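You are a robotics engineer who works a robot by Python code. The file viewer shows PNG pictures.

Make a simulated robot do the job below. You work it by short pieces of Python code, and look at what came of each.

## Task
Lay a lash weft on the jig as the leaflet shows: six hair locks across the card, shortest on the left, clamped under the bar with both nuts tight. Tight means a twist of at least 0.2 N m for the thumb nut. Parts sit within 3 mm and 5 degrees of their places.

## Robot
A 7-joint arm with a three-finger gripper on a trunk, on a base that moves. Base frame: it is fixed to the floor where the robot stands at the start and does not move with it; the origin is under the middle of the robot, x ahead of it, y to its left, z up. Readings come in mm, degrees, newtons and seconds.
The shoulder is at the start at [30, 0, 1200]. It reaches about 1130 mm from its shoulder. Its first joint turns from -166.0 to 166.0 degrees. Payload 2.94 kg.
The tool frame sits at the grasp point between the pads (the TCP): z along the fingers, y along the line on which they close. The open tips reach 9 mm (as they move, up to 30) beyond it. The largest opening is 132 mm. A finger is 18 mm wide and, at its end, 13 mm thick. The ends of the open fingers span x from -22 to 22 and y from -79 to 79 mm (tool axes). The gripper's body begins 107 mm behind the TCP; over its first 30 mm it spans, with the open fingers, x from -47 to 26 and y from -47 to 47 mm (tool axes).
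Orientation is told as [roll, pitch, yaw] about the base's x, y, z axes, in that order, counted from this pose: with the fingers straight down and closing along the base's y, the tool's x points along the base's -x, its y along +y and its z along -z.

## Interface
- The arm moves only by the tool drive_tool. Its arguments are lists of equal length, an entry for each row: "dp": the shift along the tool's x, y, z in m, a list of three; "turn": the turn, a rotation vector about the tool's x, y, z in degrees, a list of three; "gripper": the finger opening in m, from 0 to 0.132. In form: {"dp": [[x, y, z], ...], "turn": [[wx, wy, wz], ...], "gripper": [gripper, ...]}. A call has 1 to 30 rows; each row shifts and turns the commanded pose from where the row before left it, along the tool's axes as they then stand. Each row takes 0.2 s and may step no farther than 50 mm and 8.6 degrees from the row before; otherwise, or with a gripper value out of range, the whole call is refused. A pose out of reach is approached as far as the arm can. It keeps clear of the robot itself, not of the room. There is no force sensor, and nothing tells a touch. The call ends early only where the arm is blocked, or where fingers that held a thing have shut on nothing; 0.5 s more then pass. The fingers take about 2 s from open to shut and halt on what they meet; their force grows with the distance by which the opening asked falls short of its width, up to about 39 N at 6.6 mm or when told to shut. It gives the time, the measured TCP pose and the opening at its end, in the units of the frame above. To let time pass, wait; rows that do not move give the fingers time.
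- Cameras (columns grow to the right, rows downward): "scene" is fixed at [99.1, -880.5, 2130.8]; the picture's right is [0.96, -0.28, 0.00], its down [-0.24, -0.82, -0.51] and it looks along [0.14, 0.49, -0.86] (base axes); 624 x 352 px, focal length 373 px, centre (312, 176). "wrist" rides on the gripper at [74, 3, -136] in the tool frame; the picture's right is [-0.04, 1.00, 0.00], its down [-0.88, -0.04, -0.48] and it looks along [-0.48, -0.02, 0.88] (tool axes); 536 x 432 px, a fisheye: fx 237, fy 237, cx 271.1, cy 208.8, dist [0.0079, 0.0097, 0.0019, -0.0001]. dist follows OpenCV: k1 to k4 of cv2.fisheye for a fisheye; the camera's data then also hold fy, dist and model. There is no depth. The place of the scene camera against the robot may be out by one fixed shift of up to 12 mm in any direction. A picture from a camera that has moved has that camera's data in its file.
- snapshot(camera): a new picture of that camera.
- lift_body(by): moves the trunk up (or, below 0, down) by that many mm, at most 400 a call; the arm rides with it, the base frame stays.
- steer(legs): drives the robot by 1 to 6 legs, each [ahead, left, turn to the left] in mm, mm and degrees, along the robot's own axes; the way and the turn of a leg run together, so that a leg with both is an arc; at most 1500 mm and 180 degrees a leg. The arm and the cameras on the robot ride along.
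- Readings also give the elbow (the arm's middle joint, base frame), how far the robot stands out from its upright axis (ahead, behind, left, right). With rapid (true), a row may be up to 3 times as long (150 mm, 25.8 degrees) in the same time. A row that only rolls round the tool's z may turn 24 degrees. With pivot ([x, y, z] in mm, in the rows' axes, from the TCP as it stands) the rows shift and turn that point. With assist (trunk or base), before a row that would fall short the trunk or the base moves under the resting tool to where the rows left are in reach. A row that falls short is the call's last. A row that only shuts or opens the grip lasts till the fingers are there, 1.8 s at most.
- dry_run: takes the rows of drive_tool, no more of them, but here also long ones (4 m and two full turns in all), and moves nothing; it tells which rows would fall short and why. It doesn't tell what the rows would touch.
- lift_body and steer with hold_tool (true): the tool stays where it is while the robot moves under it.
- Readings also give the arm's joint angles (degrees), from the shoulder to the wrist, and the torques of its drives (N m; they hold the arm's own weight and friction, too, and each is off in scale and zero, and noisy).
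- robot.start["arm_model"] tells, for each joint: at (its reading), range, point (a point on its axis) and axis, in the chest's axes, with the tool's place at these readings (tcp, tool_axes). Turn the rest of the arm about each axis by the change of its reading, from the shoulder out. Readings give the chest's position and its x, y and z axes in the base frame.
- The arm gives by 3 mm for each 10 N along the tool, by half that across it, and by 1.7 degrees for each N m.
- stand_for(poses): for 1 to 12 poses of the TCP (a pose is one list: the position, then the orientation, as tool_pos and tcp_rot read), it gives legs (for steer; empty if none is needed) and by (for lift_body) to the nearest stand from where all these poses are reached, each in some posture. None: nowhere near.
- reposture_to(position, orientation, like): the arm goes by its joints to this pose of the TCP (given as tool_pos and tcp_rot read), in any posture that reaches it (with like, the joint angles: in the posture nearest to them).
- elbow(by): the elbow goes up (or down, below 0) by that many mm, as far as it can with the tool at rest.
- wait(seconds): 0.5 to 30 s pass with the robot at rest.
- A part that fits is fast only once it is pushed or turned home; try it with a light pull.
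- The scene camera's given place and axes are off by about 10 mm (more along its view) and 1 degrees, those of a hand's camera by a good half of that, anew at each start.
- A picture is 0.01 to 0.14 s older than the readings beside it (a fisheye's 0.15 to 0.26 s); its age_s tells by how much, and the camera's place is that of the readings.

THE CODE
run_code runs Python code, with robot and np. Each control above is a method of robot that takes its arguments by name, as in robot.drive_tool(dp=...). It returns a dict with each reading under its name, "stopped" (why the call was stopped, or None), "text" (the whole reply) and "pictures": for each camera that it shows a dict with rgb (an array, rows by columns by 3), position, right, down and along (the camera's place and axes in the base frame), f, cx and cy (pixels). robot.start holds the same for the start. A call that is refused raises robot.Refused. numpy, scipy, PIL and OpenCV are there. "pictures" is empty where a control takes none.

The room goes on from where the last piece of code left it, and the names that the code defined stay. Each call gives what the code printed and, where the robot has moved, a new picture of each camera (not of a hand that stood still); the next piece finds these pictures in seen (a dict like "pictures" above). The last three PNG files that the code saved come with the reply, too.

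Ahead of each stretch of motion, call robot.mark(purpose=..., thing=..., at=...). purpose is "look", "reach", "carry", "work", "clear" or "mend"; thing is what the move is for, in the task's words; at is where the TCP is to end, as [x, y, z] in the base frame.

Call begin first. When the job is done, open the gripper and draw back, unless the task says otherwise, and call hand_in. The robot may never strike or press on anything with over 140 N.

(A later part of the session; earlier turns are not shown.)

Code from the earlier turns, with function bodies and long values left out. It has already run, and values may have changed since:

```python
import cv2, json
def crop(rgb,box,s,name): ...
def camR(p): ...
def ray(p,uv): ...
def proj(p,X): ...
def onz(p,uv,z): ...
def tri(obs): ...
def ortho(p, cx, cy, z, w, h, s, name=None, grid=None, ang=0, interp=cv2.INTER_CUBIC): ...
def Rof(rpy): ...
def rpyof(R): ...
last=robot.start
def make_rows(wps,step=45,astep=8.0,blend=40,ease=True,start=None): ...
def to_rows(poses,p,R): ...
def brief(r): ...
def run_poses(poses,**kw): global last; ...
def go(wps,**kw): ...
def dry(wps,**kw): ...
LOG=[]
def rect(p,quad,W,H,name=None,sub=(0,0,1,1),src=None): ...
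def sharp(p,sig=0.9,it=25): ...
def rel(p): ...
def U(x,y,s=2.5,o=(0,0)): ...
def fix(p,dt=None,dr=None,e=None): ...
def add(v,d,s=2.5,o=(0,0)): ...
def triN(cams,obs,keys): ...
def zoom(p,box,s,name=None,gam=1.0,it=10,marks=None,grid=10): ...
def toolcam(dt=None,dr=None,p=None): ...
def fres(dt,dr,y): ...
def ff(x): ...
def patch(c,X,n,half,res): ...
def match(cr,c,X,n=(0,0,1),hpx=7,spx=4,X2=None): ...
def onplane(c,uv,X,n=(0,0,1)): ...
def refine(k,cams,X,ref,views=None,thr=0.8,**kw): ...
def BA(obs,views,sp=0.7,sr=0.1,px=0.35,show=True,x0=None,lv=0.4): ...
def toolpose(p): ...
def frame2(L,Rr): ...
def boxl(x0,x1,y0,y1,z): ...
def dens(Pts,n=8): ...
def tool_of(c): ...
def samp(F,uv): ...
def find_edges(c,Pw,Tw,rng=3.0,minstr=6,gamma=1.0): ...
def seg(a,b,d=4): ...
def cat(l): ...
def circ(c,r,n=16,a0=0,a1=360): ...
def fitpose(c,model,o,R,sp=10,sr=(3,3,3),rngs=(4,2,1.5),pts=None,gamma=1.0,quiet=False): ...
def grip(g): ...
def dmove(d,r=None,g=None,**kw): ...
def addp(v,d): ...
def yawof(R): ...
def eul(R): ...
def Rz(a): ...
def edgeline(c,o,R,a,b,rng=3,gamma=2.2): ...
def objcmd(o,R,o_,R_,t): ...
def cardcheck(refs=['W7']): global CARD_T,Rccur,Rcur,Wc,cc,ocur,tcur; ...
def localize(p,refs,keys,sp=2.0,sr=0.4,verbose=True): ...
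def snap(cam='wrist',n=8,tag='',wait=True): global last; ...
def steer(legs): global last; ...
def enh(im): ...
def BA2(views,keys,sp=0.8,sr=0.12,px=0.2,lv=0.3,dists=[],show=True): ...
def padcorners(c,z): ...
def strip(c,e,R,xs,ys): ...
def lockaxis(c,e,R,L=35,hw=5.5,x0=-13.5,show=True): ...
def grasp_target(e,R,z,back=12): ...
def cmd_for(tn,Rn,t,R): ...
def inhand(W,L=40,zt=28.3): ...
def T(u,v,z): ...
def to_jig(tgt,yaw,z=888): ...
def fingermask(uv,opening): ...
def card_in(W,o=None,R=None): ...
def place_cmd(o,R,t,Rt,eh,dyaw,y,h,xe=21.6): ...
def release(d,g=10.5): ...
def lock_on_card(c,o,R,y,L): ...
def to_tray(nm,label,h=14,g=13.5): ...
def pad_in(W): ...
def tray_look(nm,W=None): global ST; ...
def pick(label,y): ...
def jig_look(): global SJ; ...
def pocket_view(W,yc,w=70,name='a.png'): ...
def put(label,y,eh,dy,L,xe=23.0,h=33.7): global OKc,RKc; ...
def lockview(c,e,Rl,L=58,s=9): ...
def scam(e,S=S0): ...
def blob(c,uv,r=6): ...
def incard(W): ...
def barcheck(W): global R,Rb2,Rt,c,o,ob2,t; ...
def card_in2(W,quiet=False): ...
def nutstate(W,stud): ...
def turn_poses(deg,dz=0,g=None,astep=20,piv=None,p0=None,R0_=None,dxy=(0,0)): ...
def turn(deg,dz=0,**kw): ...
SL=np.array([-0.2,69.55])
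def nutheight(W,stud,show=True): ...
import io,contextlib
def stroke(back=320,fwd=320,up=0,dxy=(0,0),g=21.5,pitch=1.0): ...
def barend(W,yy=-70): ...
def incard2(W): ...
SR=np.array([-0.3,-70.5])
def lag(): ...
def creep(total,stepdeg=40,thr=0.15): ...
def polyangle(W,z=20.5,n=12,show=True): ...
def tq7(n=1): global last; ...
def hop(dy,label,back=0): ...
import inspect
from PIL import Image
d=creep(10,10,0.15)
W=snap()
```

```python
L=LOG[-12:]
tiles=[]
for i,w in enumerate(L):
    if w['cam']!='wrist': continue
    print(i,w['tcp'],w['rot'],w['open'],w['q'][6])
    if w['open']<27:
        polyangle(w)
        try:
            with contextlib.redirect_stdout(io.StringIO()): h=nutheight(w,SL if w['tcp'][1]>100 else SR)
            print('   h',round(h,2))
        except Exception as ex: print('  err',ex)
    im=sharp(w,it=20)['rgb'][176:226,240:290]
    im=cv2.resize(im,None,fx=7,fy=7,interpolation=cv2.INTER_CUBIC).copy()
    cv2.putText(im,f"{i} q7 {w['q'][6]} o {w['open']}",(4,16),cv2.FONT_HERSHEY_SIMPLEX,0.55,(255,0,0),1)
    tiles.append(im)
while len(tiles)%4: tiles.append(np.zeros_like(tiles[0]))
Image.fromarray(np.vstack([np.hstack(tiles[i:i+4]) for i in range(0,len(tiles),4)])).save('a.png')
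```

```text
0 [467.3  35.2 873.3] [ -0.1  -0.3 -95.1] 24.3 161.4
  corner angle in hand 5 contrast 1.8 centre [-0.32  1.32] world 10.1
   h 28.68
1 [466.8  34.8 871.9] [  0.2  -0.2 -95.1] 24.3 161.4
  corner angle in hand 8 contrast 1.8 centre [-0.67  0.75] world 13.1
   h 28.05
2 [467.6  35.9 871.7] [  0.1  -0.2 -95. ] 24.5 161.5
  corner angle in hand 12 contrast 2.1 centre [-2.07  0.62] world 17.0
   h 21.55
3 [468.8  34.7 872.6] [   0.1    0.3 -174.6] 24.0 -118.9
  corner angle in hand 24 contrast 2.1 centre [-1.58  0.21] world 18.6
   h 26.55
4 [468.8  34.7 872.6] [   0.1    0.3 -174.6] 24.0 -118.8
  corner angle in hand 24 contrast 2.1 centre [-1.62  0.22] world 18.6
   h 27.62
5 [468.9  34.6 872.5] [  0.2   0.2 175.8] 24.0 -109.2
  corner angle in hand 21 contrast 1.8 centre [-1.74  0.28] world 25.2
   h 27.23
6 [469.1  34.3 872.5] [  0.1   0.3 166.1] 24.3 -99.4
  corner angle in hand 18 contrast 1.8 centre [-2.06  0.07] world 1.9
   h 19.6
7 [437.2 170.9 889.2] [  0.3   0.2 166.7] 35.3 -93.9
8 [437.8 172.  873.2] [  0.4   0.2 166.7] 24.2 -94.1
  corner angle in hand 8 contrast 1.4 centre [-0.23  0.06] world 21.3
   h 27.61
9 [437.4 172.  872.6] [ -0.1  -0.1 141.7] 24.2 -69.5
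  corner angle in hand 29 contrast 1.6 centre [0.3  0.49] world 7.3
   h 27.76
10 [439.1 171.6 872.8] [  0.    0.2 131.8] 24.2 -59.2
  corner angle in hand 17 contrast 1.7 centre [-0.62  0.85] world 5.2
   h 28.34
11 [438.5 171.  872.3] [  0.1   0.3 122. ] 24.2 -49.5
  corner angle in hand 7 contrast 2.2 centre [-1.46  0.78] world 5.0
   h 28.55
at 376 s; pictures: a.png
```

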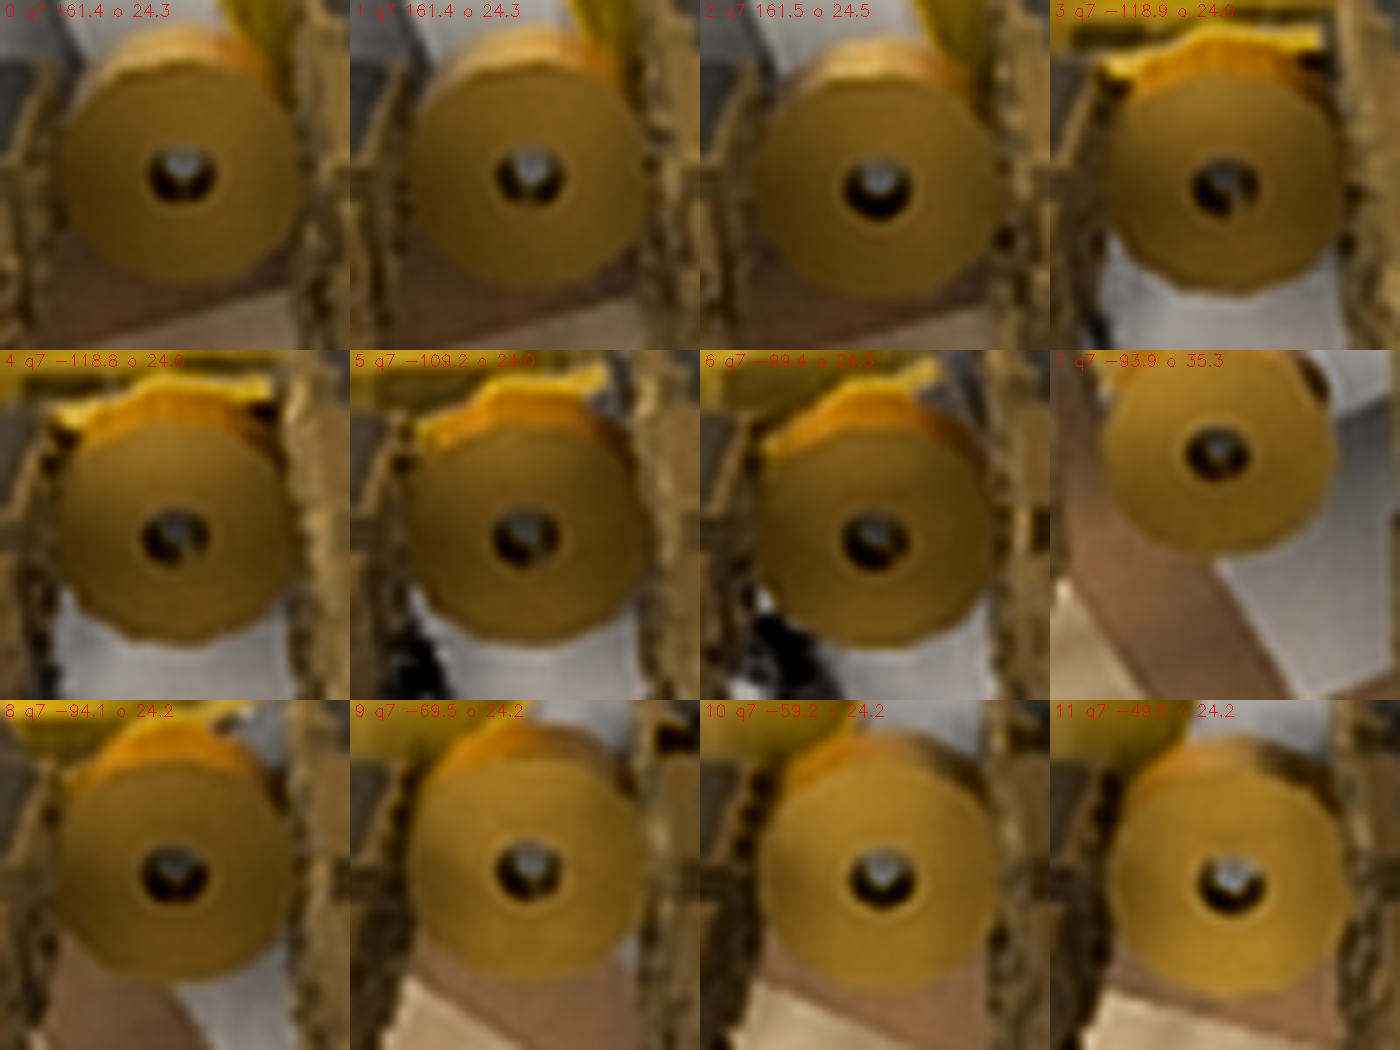

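```python
d=creep(12,12,0.15)
W=snap(); polyangle(W); print(last['joint torques'],lag()); brief(last)
zoom(W,(200,130,340,270),6,'a.png',1.0)
```

```text
+12 q7 -37.3 tq7 0.07 lag 1.60 open 24.2 z 871.8 tq [-1.72, -46.07, -29.3, -13.12, 0.48, 0.05, 0.07]
  corner angle in hand 25 contrast 1.9 centre [-2.97  0.21] world 5.3
[-1.85, -46.33, -29.77, -13.72, 0.6, 0.05, 0.22] 1.4995725452006645
t 377.3 pos [437.8, 169.3, 871.8] rot [0.0, 0.3, 109.7] open 24.2 stop None
  q [-72.3, 52.7, 21.3, 52.8, -0.3, 53.0, -37.2] tq [-1.85, -46.33, -29.77, -13.72, 0.6, 0.05, 0.22] base [171.1, -556.4, 0.0] chest [177.5, -551.9, 1202.1] elbow [328.6, -175.1, 1361.1]
  cmd [439.768 172.353 872.939] [  0.004   0.335 108.2  ] 0
at 377 s; pictures: scene, wrist, a.png
```

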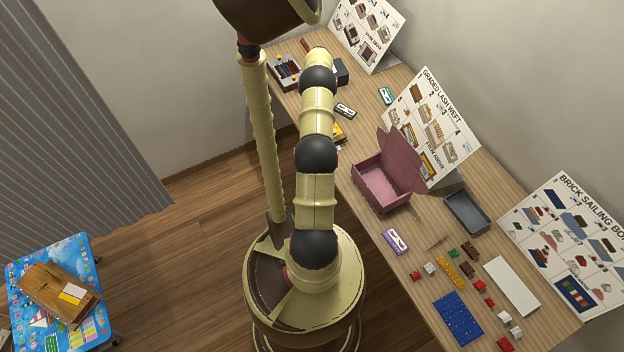

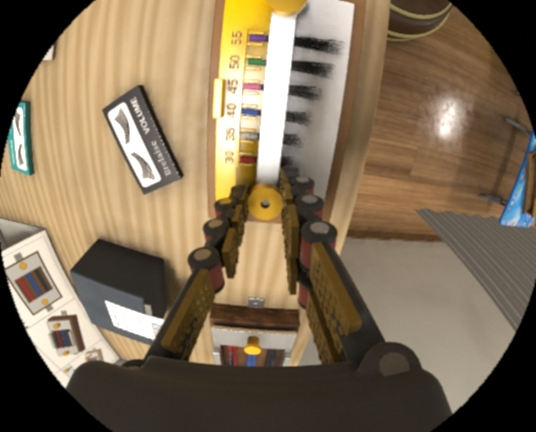

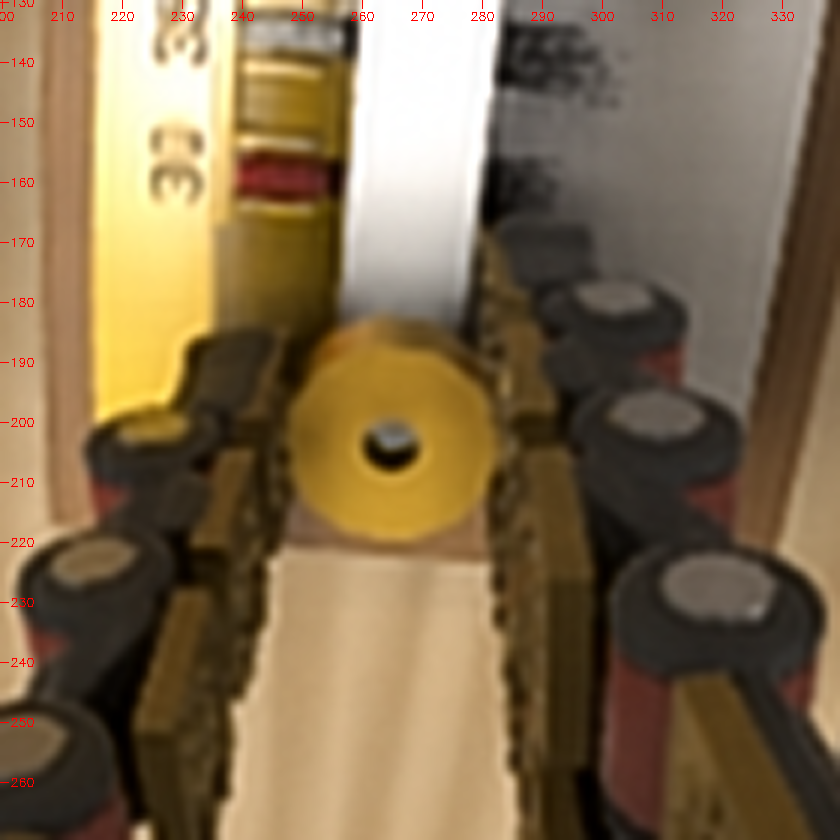

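```python
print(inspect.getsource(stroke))
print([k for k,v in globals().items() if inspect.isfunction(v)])
r=robot.snapshot(camera='wrist'); print(r.keys()); print(r['text'][:900])
```

```text
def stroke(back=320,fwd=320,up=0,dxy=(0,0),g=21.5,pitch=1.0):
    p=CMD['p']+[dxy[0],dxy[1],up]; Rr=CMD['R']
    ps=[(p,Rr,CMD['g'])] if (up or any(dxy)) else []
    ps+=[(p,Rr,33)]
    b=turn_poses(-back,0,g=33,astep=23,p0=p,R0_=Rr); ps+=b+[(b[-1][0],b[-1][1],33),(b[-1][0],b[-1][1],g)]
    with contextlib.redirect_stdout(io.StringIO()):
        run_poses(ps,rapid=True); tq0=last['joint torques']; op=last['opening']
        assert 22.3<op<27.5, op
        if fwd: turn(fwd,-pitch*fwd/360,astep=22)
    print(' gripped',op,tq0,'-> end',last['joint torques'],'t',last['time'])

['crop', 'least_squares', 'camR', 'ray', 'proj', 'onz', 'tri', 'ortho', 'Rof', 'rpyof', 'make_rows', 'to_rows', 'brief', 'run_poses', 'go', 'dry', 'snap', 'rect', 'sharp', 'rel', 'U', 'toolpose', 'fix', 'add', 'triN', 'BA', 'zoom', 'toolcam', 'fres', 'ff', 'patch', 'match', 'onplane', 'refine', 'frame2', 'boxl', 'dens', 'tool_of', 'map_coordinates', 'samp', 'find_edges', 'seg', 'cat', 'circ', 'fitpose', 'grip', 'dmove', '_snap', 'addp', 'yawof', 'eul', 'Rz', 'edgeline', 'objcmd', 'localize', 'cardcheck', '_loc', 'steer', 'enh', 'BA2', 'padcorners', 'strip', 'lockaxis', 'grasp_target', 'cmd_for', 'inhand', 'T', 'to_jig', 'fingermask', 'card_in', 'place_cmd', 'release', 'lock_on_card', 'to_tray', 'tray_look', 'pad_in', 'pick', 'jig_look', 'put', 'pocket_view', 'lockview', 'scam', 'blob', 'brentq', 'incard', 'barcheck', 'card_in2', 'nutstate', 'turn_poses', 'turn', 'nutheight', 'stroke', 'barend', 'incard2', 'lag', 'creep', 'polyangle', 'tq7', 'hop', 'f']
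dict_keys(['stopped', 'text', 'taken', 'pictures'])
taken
at 377 s; pictures: none, as the robot has not moved
```

```python
ps=turn_poses(7,-1.2,astep=1.5,piv=(-2.9,0.2,0),dxy=(0,-1.3))
run_poses(ps); print(len(ps),'lag',lag())
W=snap(); polyangle(W); print(last['joint torques'],lag())
```

```text
t 378.7 pos [437.3, 169.0, 871.8] rot [-0.2, 0.0, 103.4] open 24.7 stop None
  q [-72.3, 52.2, 21.6, 53.4, -0.3, 52.2, -30.9] tq [-1.16, -44.64, -27.97, -12.88, 0.82, 0.63, 0.57] base [171.1, -556.4, 0.0] chest [177.5, -551.8, 1202.1] elbow [325.7, -176.1, 1365.8]
  cmd [439.431 170.94  871.739] [ -0.036   0.333 101.2  ] 0
6 lag 2.1990153620836126
  corner angle in hand 18 contrast 2.1 centre [-3.03 -0.17] world 4.9
[-1.08, -44.4, -28.33, -12.45, 0.68, 0.63, 0.53] 1.8984350471009102
at 379 s; pictures: scene, wrist
```

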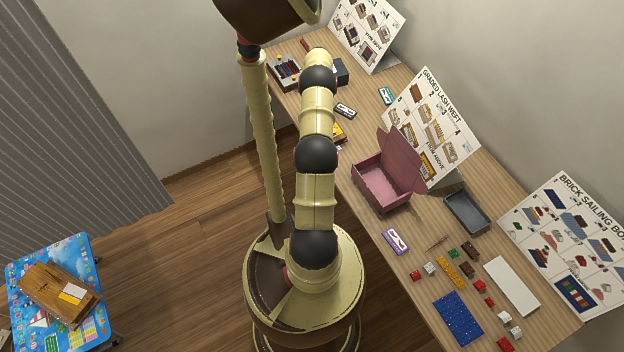

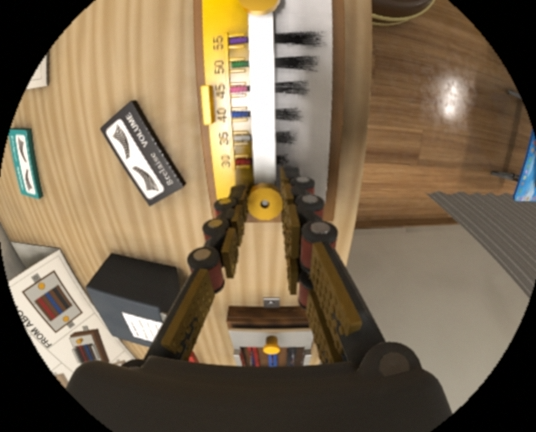

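```python
Wt=W
end=np.array([425.,140.,965.])
robot.mark(purpose='clear',thing='left thumb nut',at=end.tolist())
ps=turn_poses(-1.0,piv=(-2.9,0,0)); p,Rn,_=ps[-1]; ps+=[(p,Rn,37)]
ps+=make_rows([(p+[0,0,38],None,40),(end,None,80)],step=20,blend=15,start=dict(p=p,R=Rn,g=37))
run_poses(ps)
W=snap(n=12); S=snap('scene')
c,o,R,t,Rt=card_in2(W)
Image.fromarray(sharp(W,it=10)['rgb']).resize((1340,1080),Image.LANCZOS).save('a.png')
ortho(sharp(incard2(W),it=10),0,0,3,180,100,7,'b.png',grid=9,ang=1e-6)
ortho(sharp(incard2(Wt),it=10),0,0,3,180,100,7,'c.png',grid=9,ang=1e-6)
```

```text
t 381.7 pos [424.7, 137.7, 965.2] rot [0.1, 0.2, 103.7] open 79.6 stop None
  q [-72.5, 40.2, 22.6, 61.9, -0.1, 55.2, -31.1] tq [0.0, -39.13, -26.82, -12.3, 0.09, 0.19, -0.03] base [171.1, -556.4, 0.0] chest [176.9, -553.0, 1203.4] elbow [310.8, -214.2, 1436.7]
  cmd [425. 140. 965.] [ -0.031   0.334 102.2  ] 80.0
 card [453.785 103.454 825.79 ] [ 0.025 -0.017 12.489] | tcp in card [-20.822  39.871 140.056] rel rpy [ 0.055  0.324 91.098]
at 382 s; pictures: scene, wrist, a.png, b.png, c.png
```

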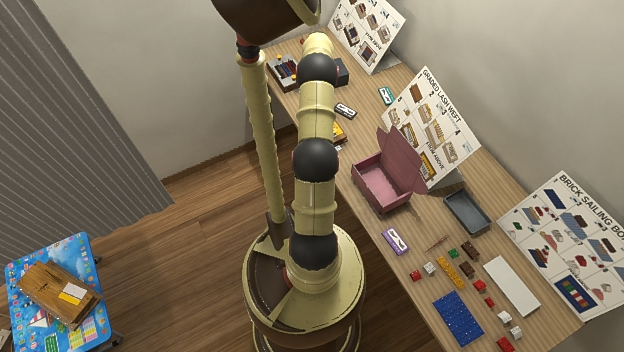

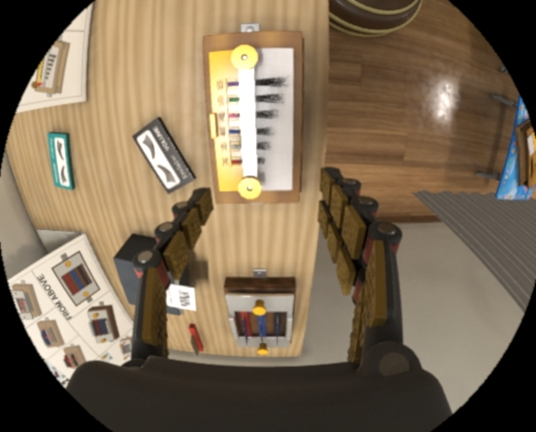

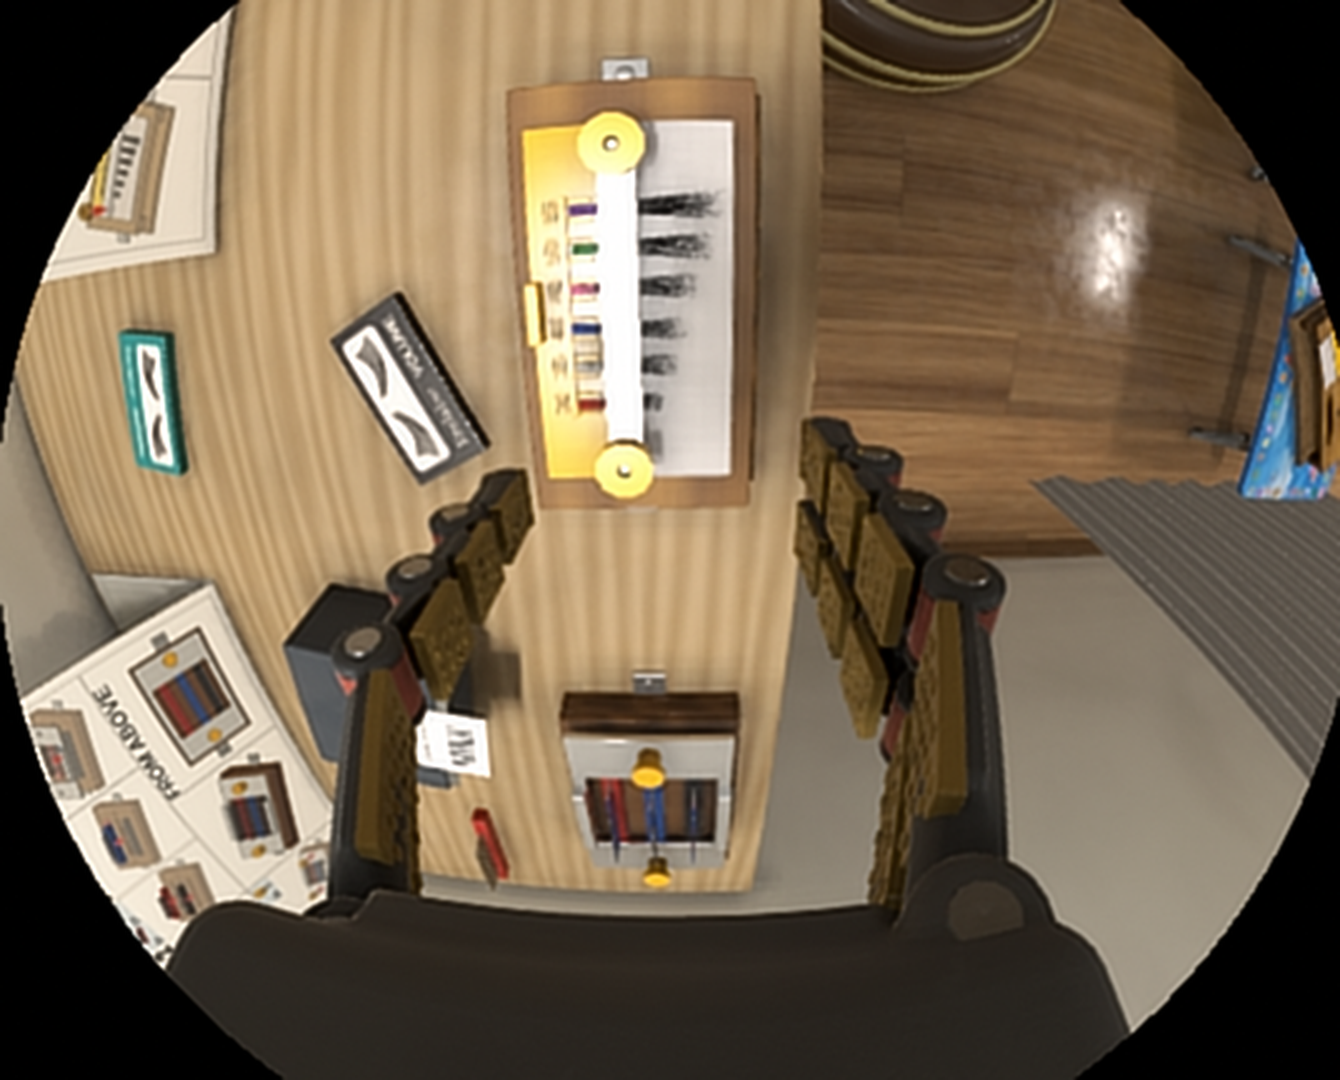

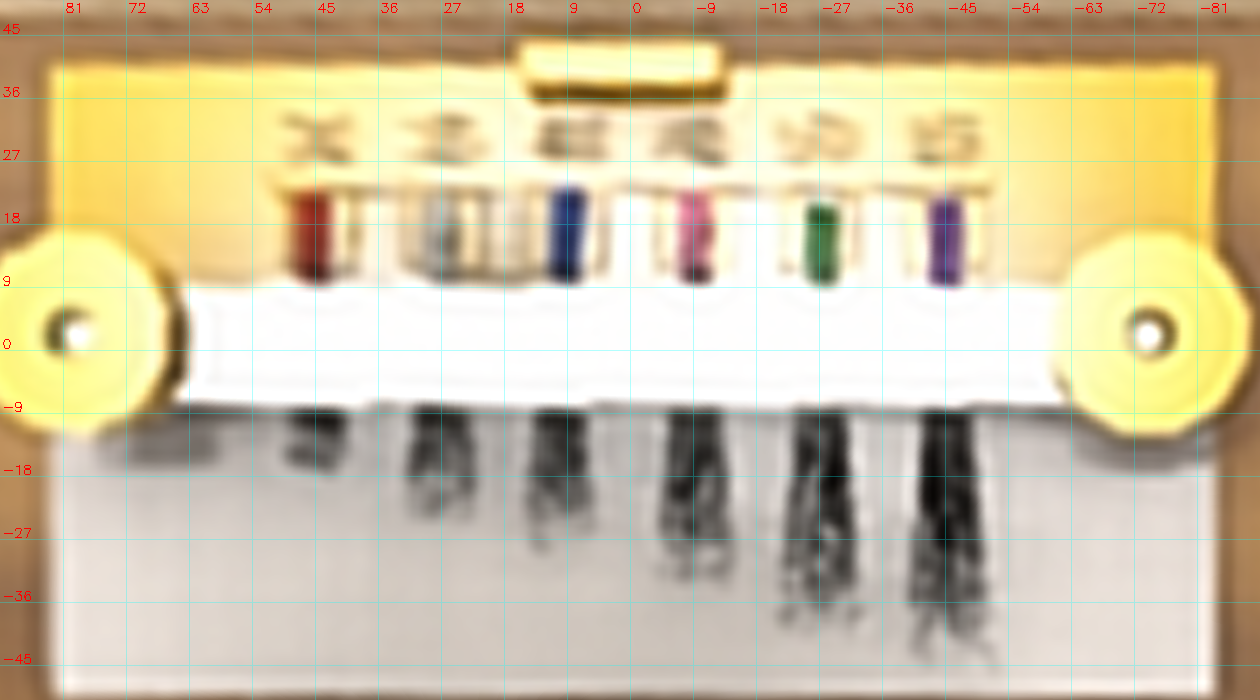

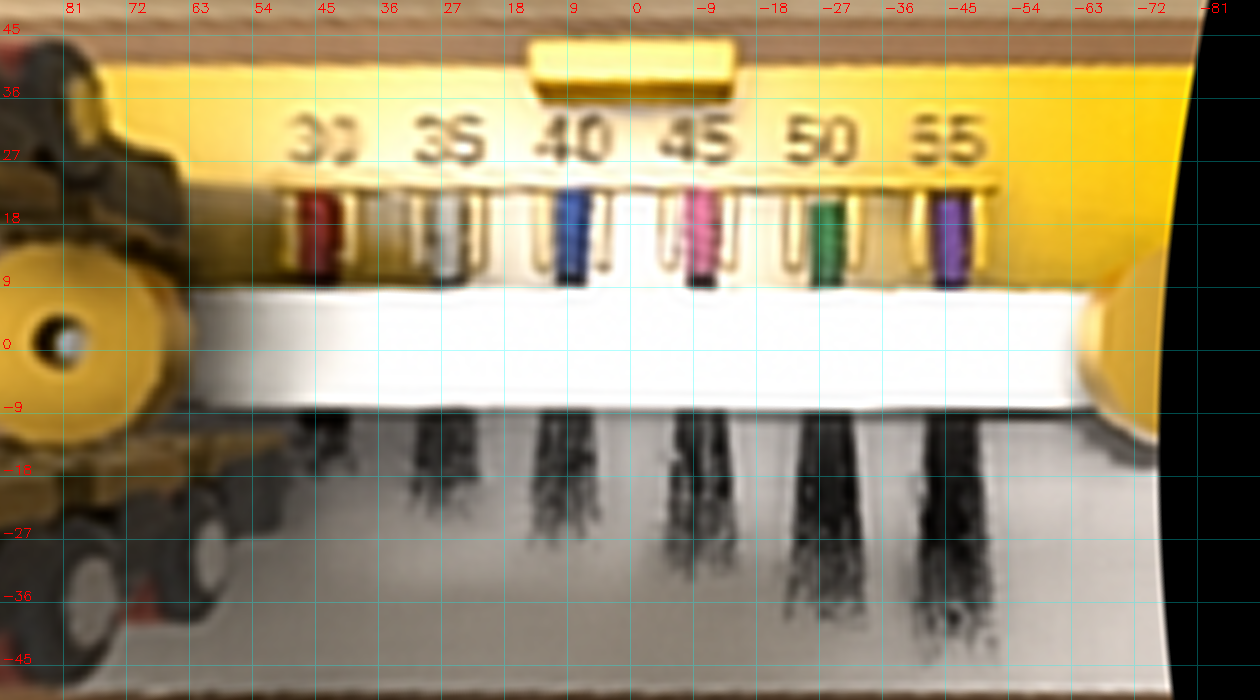

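```python
a=robot.start['pictures']['scene']['rgb']; b=S['rgb']
Image.fromarray(np.vstack([a[:,240:],b[:,240:]])).resize((384*2,704*2),Image.LANCZOS).save('a.png')
```

```text
at 382 s; pictures: a.png
```

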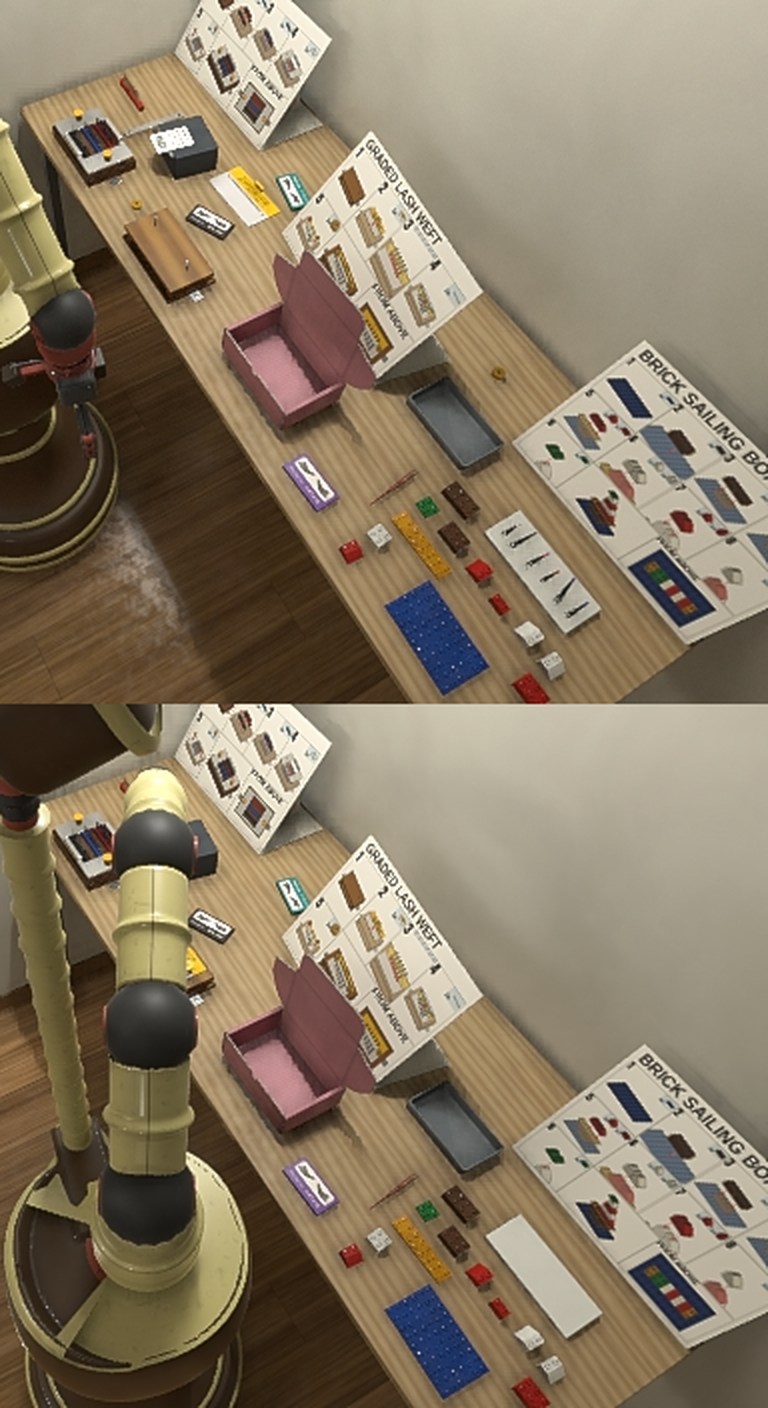

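Request:
hand_in()

```text
Handed in.
```

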